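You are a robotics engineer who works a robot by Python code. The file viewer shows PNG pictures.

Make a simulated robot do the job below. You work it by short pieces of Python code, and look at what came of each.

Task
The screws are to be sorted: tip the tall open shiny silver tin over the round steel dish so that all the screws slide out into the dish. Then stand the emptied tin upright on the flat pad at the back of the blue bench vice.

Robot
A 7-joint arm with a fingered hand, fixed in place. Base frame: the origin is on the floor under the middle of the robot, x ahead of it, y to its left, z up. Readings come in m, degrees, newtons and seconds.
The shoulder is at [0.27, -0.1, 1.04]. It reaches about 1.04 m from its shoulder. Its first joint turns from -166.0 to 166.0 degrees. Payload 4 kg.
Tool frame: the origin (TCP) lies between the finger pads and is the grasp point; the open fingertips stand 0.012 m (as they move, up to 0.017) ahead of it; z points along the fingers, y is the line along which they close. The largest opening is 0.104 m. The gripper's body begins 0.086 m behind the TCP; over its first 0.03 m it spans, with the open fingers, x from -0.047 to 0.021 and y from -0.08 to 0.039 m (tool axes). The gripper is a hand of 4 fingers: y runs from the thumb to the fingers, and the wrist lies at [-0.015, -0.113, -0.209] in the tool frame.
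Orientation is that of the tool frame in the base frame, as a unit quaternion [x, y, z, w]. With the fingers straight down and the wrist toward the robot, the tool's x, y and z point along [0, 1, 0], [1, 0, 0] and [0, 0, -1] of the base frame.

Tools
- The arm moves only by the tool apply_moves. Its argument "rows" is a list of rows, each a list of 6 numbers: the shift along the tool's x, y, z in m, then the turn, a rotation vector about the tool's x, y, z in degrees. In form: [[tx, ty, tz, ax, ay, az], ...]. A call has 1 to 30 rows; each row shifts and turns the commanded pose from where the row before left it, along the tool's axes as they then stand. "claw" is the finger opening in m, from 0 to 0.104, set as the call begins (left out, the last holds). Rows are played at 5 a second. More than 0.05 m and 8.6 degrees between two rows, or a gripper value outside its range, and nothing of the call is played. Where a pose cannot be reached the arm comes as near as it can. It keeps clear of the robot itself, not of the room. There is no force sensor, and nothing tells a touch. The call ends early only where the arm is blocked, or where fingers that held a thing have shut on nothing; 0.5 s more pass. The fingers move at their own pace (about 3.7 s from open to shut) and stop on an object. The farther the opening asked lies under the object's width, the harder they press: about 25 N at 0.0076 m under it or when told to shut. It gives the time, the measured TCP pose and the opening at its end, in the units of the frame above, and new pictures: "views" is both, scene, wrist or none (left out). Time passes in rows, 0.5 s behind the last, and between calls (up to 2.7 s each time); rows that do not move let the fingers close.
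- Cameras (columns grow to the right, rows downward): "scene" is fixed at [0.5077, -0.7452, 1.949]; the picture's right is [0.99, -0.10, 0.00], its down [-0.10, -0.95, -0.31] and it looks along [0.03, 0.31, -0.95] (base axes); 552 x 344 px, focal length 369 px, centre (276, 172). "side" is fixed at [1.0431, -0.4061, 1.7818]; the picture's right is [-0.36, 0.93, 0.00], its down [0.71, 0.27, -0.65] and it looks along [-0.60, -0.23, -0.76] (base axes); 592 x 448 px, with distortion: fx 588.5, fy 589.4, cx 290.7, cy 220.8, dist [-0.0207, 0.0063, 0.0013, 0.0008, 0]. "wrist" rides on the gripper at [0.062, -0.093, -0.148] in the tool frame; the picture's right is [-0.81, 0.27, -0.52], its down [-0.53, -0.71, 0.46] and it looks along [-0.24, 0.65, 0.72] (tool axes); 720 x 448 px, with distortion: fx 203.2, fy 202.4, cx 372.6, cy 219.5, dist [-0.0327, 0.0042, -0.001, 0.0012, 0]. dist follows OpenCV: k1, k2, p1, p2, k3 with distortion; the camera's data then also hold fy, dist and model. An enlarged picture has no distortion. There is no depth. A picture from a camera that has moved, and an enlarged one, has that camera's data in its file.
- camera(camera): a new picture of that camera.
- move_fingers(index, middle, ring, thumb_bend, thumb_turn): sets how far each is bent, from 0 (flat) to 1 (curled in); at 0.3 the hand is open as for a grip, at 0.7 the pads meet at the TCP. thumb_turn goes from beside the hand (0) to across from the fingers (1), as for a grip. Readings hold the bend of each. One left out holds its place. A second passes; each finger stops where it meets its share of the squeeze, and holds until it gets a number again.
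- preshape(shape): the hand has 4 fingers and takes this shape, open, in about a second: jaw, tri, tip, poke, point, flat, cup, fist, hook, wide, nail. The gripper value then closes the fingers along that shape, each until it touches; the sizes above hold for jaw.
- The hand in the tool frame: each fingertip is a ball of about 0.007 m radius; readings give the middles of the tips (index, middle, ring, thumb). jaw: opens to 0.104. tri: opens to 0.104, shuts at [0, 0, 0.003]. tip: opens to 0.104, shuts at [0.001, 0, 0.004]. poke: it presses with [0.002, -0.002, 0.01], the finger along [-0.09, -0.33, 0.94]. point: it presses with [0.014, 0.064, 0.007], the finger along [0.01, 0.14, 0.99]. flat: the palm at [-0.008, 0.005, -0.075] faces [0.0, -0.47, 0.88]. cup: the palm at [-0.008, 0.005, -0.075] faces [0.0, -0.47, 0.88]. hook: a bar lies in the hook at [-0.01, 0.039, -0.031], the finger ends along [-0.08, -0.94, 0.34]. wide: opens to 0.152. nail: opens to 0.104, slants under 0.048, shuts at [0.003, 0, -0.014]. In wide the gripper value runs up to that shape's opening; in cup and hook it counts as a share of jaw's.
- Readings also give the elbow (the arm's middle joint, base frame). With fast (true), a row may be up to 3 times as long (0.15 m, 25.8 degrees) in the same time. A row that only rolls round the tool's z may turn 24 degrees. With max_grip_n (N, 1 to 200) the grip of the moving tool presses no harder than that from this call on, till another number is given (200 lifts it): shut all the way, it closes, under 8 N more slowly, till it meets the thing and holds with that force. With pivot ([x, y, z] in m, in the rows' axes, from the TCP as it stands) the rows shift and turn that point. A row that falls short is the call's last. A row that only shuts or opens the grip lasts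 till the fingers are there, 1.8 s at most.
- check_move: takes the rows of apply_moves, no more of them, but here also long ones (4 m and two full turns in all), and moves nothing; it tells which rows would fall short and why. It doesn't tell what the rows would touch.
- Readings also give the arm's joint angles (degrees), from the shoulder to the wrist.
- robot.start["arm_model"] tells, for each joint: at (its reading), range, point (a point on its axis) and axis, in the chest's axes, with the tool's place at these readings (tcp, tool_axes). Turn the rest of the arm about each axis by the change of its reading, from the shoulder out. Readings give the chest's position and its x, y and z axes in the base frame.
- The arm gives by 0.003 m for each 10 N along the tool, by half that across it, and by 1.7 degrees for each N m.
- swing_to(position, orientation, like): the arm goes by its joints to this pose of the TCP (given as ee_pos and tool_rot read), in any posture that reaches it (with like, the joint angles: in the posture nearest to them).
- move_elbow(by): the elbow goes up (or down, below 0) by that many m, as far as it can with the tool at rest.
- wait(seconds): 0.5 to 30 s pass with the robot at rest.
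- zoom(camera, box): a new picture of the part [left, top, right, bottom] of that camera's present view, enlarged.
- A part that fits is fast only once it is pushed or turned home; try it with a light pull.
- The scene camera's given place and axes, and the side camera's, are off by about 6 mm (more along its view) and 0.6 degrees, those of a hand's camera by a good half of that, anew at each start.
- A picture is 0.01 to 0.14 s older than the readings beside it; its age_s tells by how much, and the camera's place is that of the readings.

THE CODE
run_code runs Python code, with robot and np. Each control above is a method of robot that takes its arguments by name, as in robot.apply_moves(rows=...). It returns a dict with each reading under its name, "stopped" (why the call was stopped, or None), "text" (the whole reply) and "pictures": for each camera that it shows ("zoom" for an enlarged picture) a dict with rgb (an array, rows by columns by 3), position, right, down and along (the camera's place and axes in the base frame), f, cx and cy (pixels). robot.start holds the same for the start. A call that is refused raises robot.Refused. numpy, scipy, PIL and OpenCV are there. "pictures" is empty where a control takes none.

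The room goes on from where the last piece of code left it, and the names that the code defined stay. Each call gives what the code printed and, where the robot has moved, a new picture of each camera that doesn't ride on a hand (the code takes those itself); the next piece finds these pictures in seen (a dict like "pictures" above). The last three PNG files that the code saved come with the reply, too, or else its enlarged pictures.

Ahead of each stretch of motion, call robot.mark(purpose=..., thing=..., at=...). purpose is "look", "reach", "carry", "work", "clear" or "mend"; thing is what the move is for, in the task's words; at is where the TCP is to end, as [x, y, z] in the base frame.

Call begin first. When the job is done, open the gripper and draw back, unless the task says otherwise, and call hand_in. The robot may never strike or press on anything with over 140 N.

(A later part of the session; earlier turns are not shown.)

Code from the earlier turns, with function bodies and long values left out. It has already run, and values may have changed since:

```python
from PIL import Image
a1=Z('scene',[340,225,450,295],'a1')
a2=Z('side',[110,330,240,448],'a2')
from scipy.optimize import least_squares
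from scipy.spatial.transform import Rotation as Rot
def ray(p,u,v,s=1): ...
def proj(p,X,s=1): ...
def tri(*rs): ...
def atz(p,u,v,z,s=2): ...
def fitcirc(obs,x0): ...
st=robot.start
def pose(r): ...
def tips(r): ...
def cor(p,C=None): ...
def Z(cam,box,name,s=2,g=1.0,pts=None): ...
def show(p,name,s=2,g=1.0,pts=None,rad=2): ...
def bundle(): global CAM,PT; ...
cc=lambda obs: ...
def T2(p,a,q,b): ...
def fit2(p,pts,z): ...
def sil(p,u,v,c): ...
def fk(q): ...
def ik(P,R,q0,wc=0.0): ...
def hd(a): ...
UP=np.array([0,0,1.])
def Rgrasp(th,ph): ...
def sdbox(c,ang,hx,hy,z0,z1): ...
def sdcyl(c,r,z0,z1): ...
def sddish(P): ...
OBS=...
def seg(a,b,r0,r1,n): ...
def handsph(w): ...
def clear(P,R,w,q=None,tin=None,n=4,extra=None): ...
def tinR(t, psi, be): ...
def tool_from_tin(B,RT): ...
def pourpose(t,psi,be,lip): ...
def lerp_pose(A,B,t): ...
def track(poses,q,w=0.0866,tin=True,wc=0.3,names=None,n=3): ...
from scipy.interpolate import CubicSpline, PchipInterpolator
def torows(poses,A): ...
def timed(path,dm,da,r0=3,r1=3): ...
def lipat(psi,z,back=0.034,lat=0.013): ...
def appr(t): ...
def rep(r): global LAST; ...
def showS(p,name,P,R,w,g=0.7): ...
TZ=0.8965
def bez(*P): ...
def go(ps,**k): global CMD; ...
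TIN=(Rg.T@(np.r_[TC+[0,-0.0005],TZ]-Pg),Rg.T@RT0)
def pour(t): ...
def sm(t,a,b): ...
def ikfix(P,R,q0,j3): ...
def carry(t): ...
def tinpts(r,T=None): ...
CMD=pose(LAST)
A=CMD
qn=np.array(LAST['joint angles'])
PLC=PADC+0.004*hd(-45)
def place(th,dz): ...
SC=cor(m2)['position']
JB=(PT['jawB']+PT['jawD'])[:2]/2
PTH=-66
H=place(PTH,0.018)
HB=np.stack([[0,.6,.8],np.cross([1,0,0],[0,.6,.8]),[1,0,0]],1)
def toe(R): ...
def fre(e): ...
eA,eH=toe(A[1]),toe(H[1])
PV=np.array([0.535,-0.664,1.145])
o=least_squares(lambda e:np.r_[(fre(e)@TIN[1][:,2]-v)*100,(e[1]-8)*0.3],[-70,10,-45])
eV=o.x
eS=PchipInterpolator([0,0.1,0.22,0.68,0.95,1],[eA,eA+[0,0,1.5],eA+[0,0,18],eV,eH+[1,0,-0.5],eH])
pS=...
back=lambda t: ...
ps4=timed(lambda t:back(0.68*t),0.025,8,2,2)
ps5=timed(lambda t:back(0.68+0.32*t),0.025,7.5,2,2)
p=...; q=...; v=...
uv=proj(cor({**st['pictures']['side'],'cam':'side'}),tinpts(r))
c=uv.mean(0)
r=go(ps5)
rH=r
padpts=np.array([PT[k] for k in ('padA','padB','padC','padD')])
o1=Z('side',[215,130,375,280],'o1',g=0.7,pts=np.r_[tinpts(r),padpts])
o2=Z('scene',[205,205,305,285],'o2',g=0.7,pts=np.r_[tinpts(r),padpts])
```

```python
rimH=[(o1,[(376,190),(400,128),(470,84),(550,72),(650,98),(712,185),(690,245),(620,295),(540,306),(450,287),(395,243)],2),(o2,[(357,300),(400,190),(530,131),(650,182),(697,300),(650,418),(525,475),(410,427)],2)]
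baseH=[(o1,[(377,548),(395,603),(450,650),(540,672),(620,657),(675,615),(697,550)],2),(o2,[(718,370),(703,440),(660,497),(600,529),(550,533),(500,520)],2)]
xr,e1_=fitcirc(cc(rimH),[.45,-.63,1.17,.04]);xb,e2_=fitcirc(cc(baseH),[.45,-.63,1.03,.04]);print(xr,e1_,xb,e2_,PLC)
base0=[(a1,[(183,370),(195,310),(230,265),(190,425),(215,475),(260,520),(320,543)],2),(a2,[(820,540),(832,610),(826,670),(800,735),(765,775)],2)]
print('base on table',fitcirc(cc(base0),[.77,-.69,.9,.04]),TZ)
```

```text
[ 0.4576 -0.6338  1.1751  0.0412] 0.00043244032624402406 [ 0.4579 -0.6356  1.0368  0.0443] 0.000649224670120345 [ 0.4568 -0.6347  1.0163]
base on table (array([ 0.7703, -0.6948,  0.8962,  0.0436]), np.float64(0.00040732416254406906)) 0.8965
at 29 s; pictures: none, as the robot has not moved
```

```python
Ph,Rh=pose(rH); CMD=(Ph,Rh)
Bn=np.array([xb[0],xb[1],1.035]); ax=xr[:3]-Bn; ax/=np.linalg.norm(ax)
dR=Rot.from_rotvec(np.cross(ax,UP)).as_matrix()
Bt=PLC+[0,0,-0.0008]
F=(Bt+dR@(Ph-Bn),dR@Rh);print(F[0]-Ph)
r=go([lerp_pose(CMD,F,t) for t in (0.25,0.55,0.78,0.92,1.0)]); rF=r
o1b=Z('side',[215,130,375,280],'o1',g=0.7)
o2b=Z('scene',[205,205,305,285],'o2',g=0.7)
o3b=Z('wrist',[360,290,510,400],'o3',g=0.7)
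```

```text
[-0.0009 -0.0002 -0.0195]
stopped None
t: 30.1
ee_pos: [0.4579, -0.6376, 1.0988]
tool_rot: [0.664, -0.431, 0.513, 0.331]
width: 0.0733
shape: jaw
bend: [0.41, 0.4, 0.4, 0.46, 0.99]
fingertips: [[0.0059, 0.0443, 0.0038], [-0.0117, 0.0466, 0.0035], [-0.0261, 0.0471, 0.0004], [-0.0001, -0.0465, 0.003]]
joint angles: [35.4, 14.6, -22.5, 135.8, 57.2, -54.7, 58.7]
elbow: [0.3786, -0.1959, 1.4396]
joints allow a turn about the tool's z of: [70.0, -360.0]
chest position: [0.2719, -0.0026, 1.0394]
chest axes: [[1.0, 0.0, -0.0015], [0.0, 1.0, 0.0016], [0.0015, -0.0016, 1.0]]
err [ 0.0007 -0.0003  0.0019] [-0.19 -0.16  0.06]
at 30 s; pictures: scene, side, o1.png, o2.png, o3.png
```

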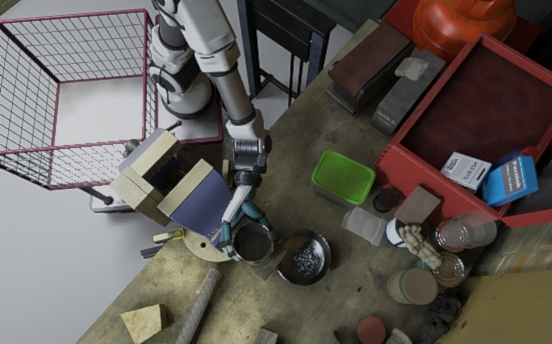

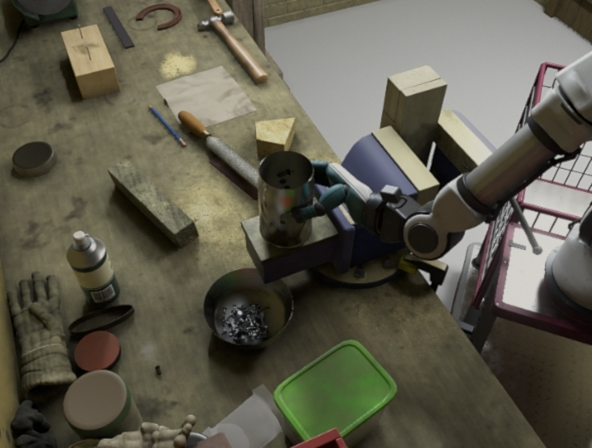

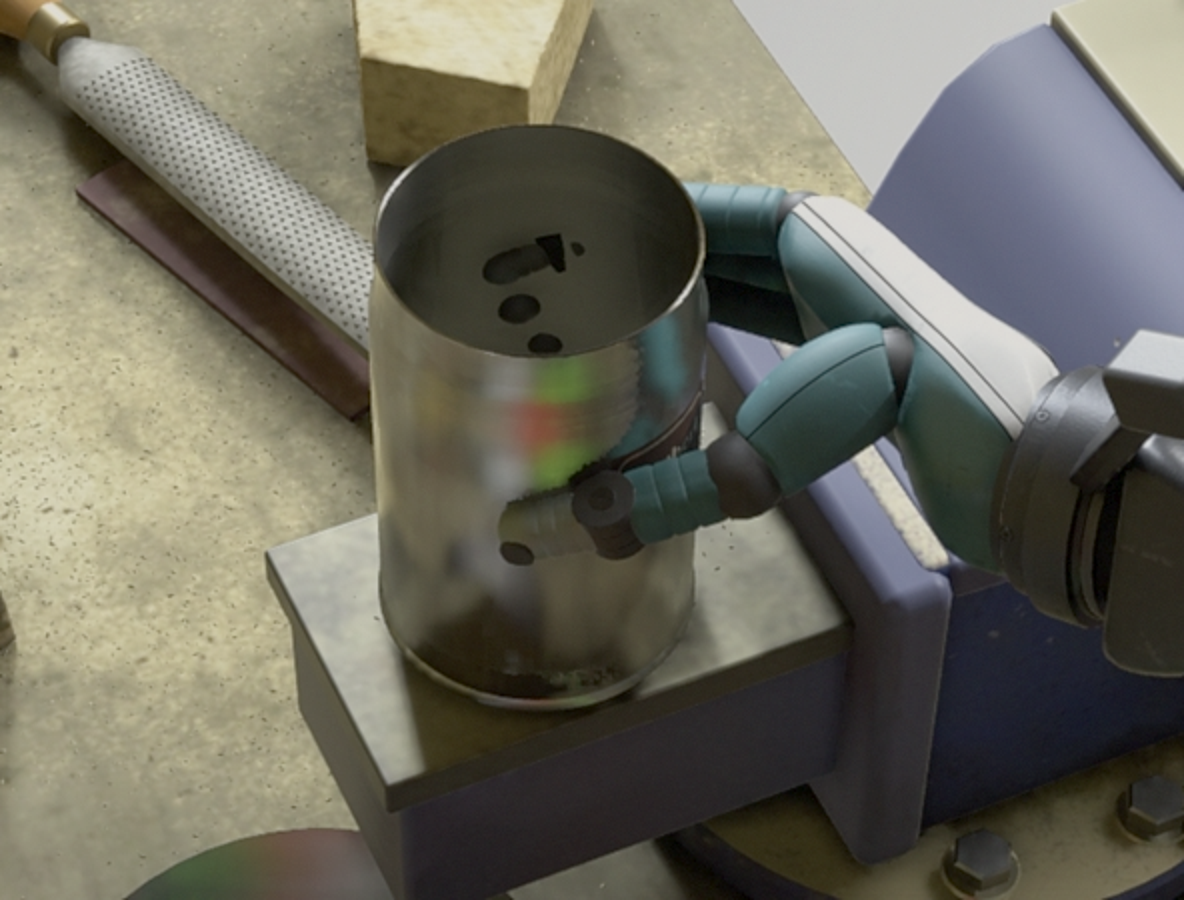

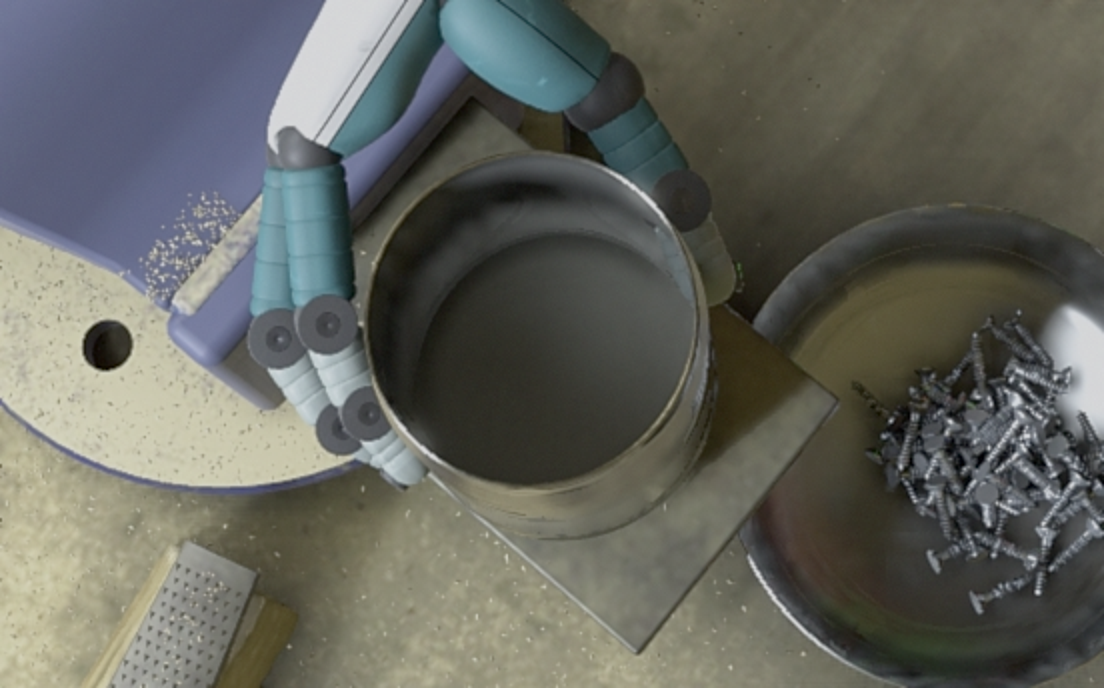

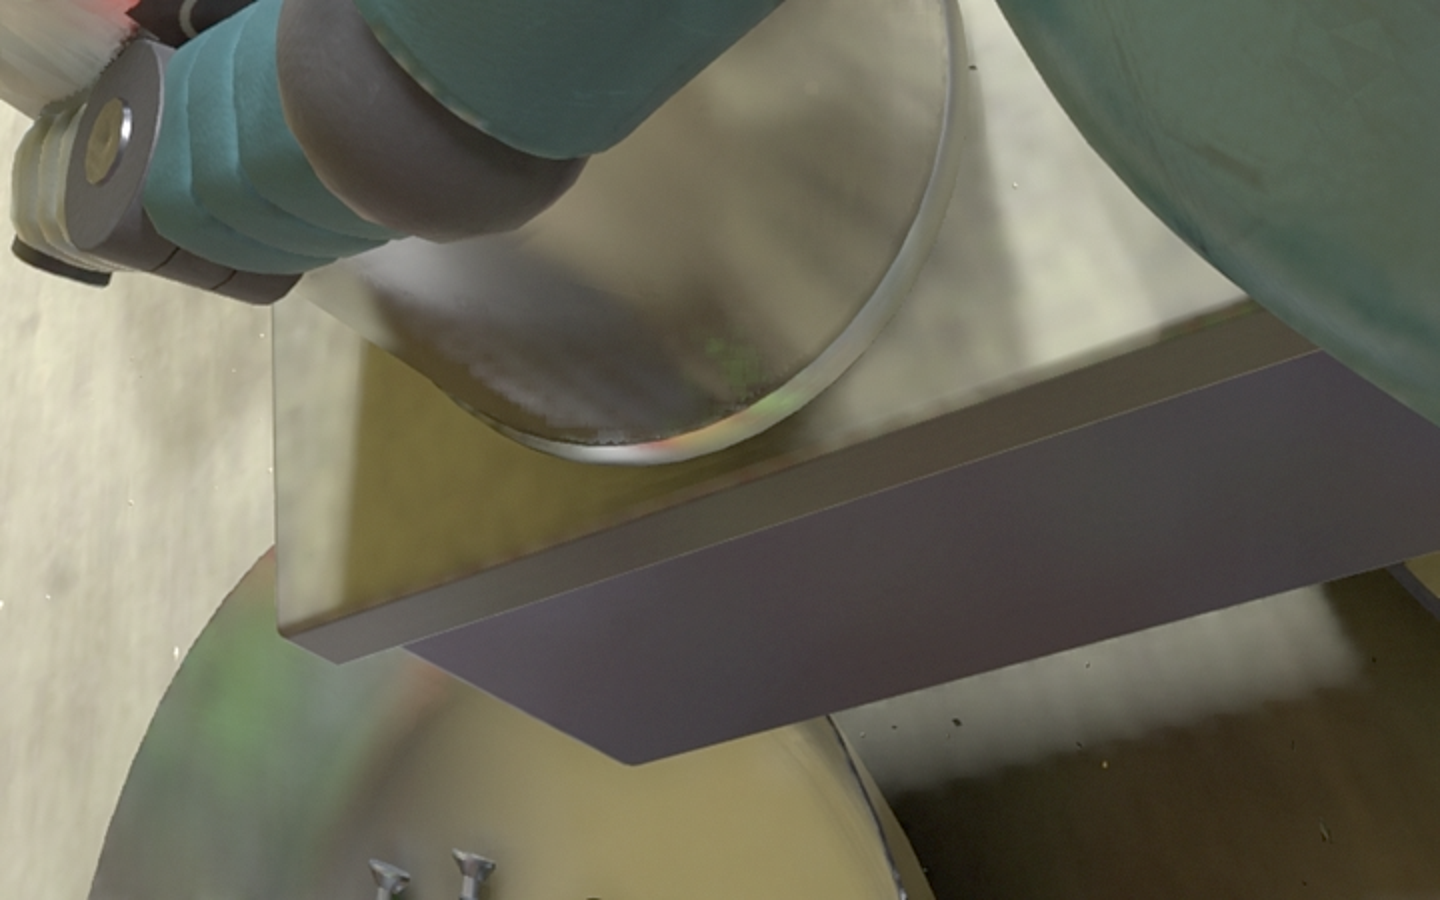

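```python
Pf,Rf=CMD
fb=hd(PTH)
bw=bez(Pf,Pf-0.04*fb+[0,0,0.045],Pf-0.07*fb+[0,0,0.18])
ps6=timed(lambda t:(bw(t),Rf),0.03,6,3,2);q=np.array(LAST['joint angles']);worst=1
for p in ps6:
    q,e=ik(*p,q);c=clear(*p,0.104,q,n=2);worst=min(worst,c[0][0]);print(p[0].round(3),q.round(0),c)
ck=robot.check_move(rows=torows(ps6,CMD))['text'];print(ck);assert ck.startswith('every row') and worst>0.01
robot.mark(purpose='clear',thing='emptied tin',at=[float(x) for x in ps6[-1][0]])
r=go([CMD],claw=0.104)
assert r['width']>0.1
p1=Z('scene',[205,205,305,285],'p1',g=0.7)
r=go(ps6)
p2=Z('side',[170,130,400,360],'p2',g=0.7)
p3=Z('scene',[205,190,385,310],'p3',g=0.7)
```

```text
[ 0.455 -0.633  1.103] [ 35.  14. -22. 136.  58. -55.  58.] [(0.017, 'hand-vs1'), (0.018, 'hand-vs2')]
[ 0.452 -0.625  1.115] [ 35.  11. -22. 137.  59. -55.  55.] [(0.023, 'hand-vs0'), (0.024, 'hand-vs2')]
[ 0.447 -0.615  1.135] [ 34.   8. -22. 137.  61. -54.  51.] [(0.034, 'hand-vs1'), (0.035, 'hand-vs0')]
[ 0.442 -0.604  1.162] [ 33.   3. -22. 137.  65. -54.  45.] [(0.051, 'hand-vs0'), (0.053, 'hand-vs1')]
[ 0.438 -0.595  1.19 ] [ 33.  -2. -21. 137.  68. -54.  38.] [(0.072, 'hand-vs0'), (0.076, 'hand-vice2')]
[ 0.435 -0.587  1.219] [ 32.  -6. -20. 135.  72. -54.  31.] [(0.097, 'hand-vice2'), (0.097, 'hand-vs0')]
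[ 0.432 -0.58   1.248] [ 32. -10. -19. 133.  76. -55.  24.] [(0.108, 'hand-wood'), (0.122, 'hand-vice2')]
[ 0.43  -0.575  1.267] [ 32. -12. -19. 132.  79. -55.  20.] [(0.114, 'hand-wood'), (0.14, 'hand-vice2')]
[ 0.429 -0.573  1.277] [ 32. -13. -18. 131.  80. -55.  18.] [(0.118, 'hand-wood'), (0.15, 'hand-vice2')]
every row is in reach
fingertips at the last pose, as now bent (base frame): [[0.39, -0.597, 1.282], [0.388, -0.593, 1.266], [0.383, -0.586, 1.252], [0.472, -0.558, 1.277]]
stopped None
t: 31.9
ee_pos: [0.4579, -0.6376, 1.0991]
tool_rot: [0.664, -0.431, 0.513, 0.331]
width: 0.0942
shape: jaw
bend: [0.31, 0.3, 0.3, 0.35, 0.97]
fingertips: [[0.0065, 0.058, 0.0019], [-0.0111, 0.0594, 0.0033], [-0.0284, 0.0598, -0.0005], [0.0002, -0.0597, 0.0013]]
joint angles: [35.4, 14.6, -22.5, 135.8, 57.3, -54.7, 58.6]
elbow: [0.3768, -0.1941, 1.44]
joints allow a turn about the tool's z of: [70.0, -360.0]
chest position: [0.2718, -0.0026, 1.0394]
chest axes: [[1.0, 0.0, -0.0015], [0.0, 1.0, 0.0015], [0.0015, -0.0015, 1.0]]
err [ 0.0007 -0.0003  0.0022] [-0.19 -0.16  0.06]
Traceback (most recent call last):
  File "code32", line 11, in <module>
    assert r['width']>0.1
           ^^^^^^^^^^^^^^
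AssertionError
at 32 s; pictures: scene, side
```

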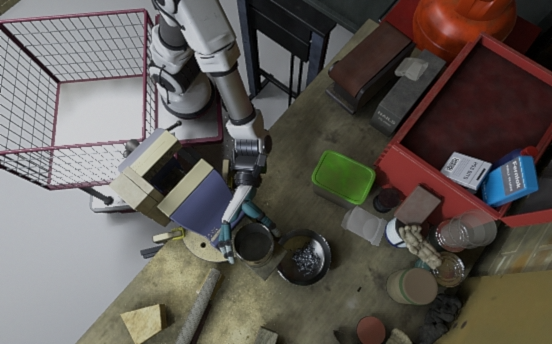

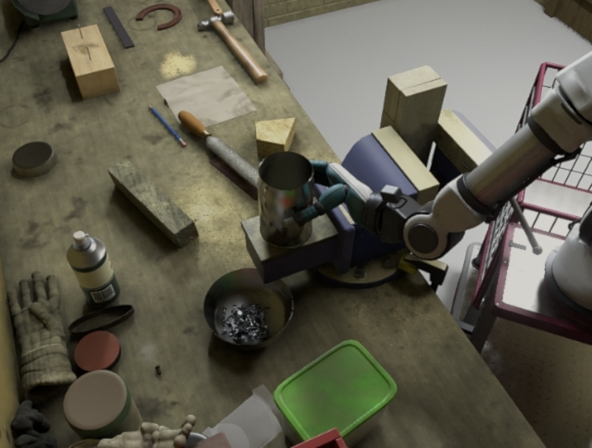

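```python
p1=Z('scene',[205,205,305,285],'p1',g=0.7)
p1b=Z('side',[215,130,375,280],'p1b',g=0.7)
p1c=Z('wrist',[360,290,510,400],'p1c',g=0.7)
```

```text
at 35 s; pictures: p1.png, p1b.png, p1c.png
```

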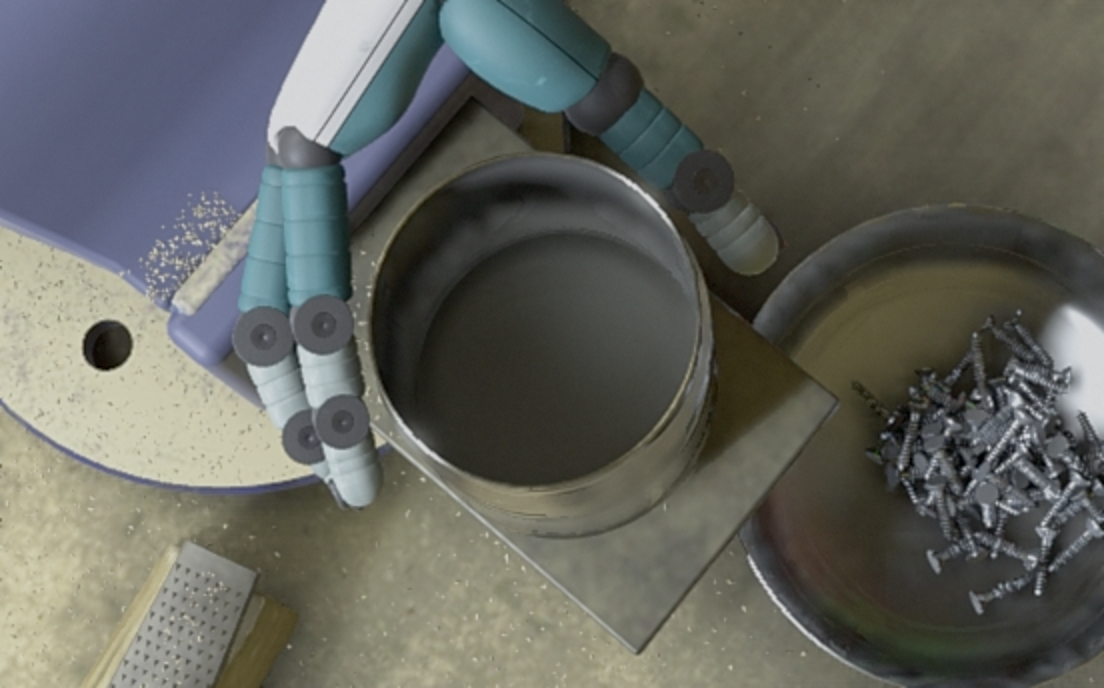

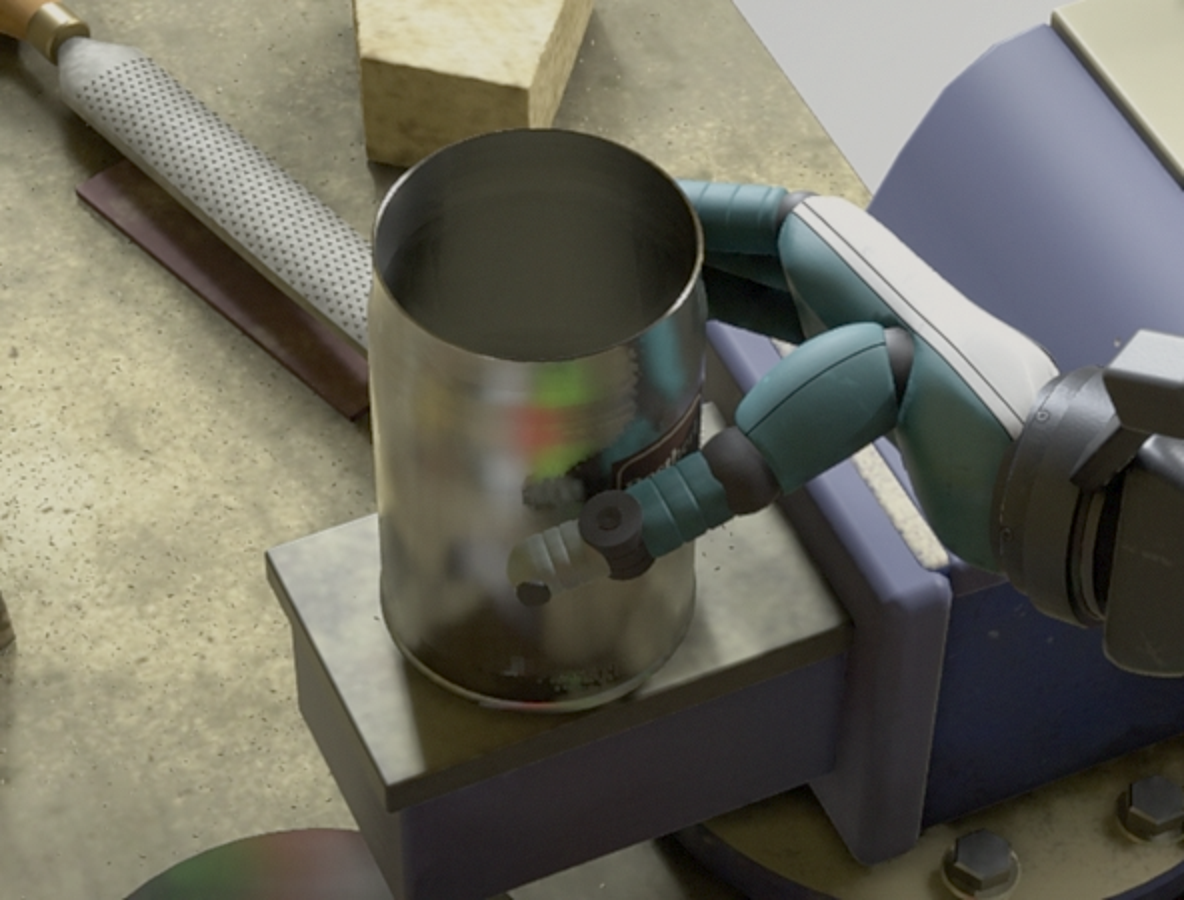

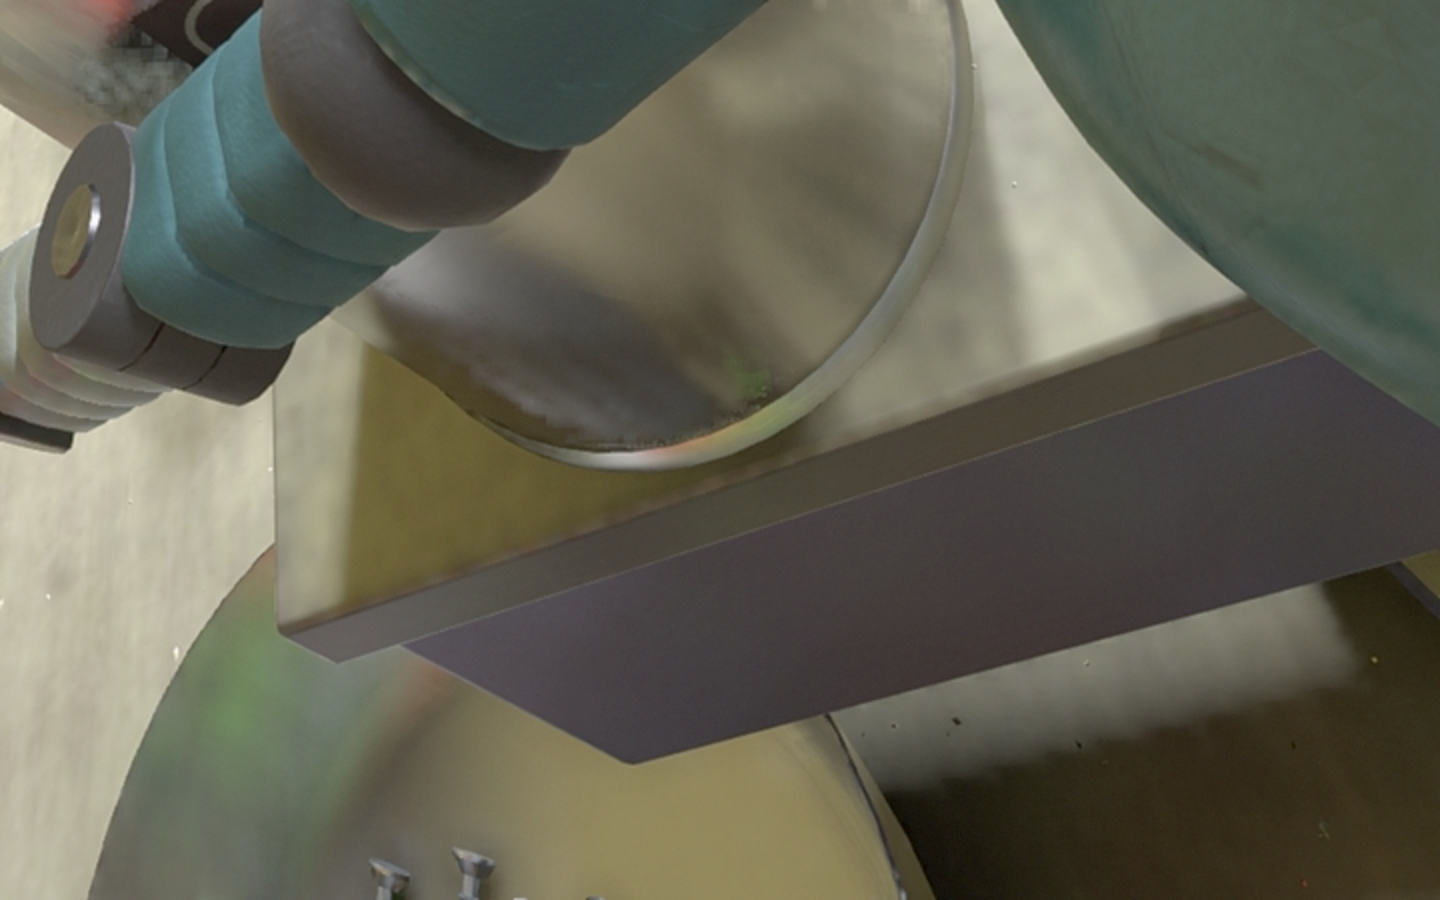

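```python
robot.mark(purpose='clear',thing='emptied tin',at=[float(x) for x in ps6[-1][0]])
r=go(ps6)
p2=Z('side',[170,130,400,360],'p2',g=0.7)
p3=Z('scene',[205,190,385,310],'p3',g=0.7)
ds=[]
for c in ('scene','side'):
    a=robot.camera(camera=c)['pictures'][c]['rgb'].astype(float);b=st['pictures'][c]['rgb'].astype(float)
    a*=np.median(b/(a+1),axis=(0,1)); d=np.clip(np.abs(a-b).max(2)*4,0,255).astype(np.uint8)
    ds.append(np.pad(d,((0,448-d.shape[0]),(0,0))))
Image.fromarray(np.hstack(ds)).save('diff.png')
```

```text
stopped None
t: 38.4
ee_pos: [0.4294, -0.5734, 1.2779]
tool_rot: [0.665, -0.432, 0.512, 0.33]
width: 0.0942
shape: jaw
bend: [0.31, 0.3, 0.3, 0.35, 0.97]
fingertips: [[0.0065, 0.058, 0.0019], [-0.0111, 0.0594, 0.0033], [-0.0284, 0.0598, -0.0005], [0.0002, -0.0597, 0.0013]]
joint angles: [30.7, -13.5, -18.9, 131.1, 80.1, -55.4, 17.3]
elbow: [0.2078, -0.0786, 1.4619]
joints allow a turn about the tool's z of: [250.0, -260.0]
chest position: [0.2716, -0.0022, 1.0395]
chest axes: [[1.0, 0.0, -0.0013], [0.0, 1.0, 0.0012], [0.0013, -0.0012, 1.0]]
err [ 0.0007 -0.0001  0.001 ] [ 0.03 -0.12  0.05]
at 41 s; pictures: scene, side, p2.png, p3.png, diff.png
```

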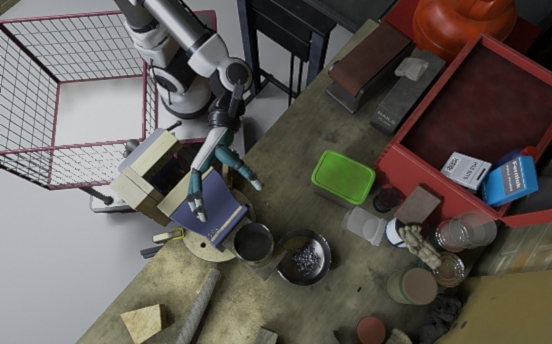

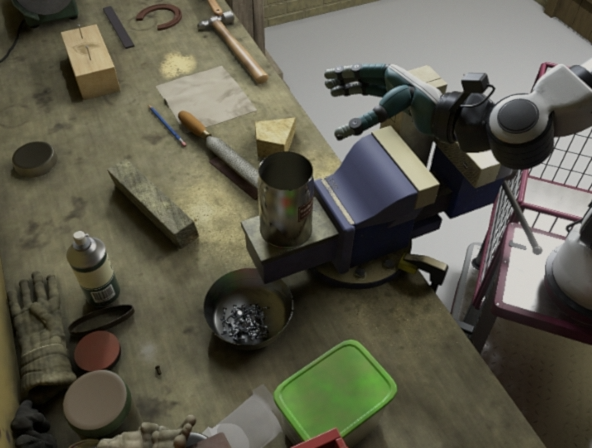

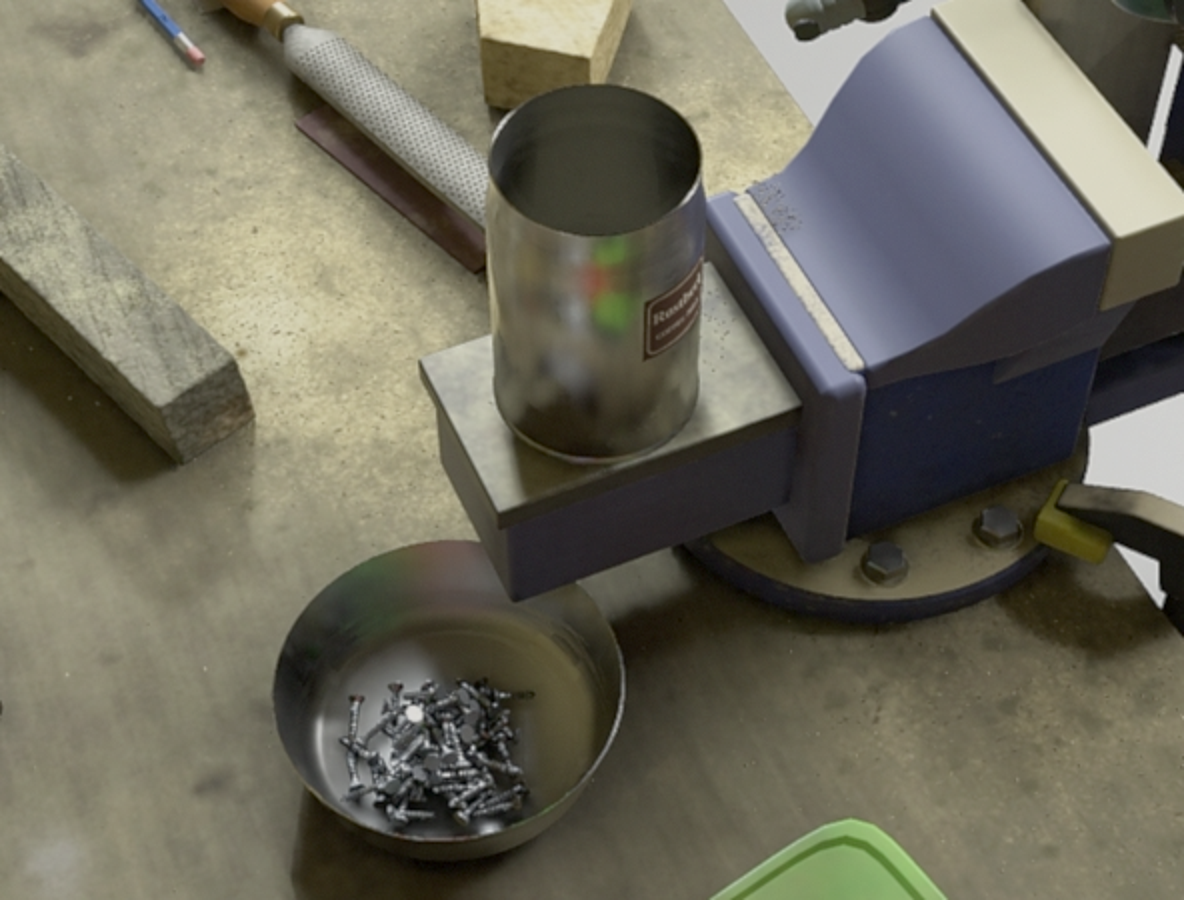

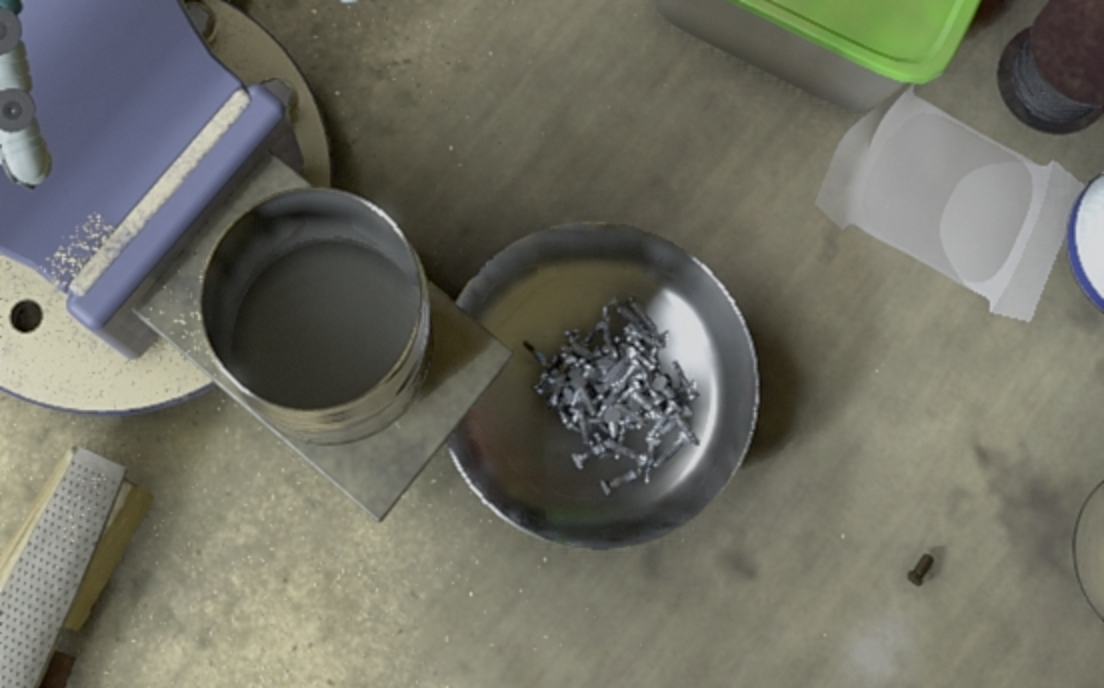

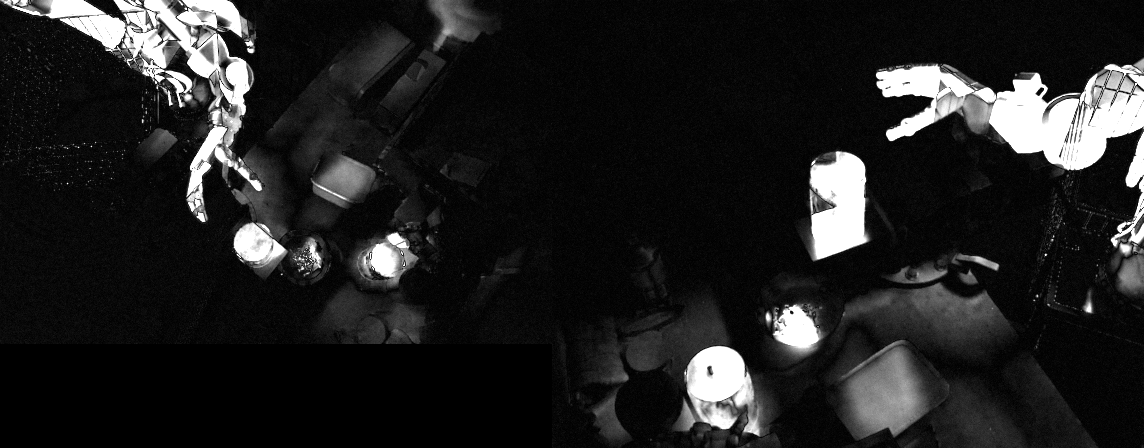

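Request:
hand_in()

```text
Handed in.
```

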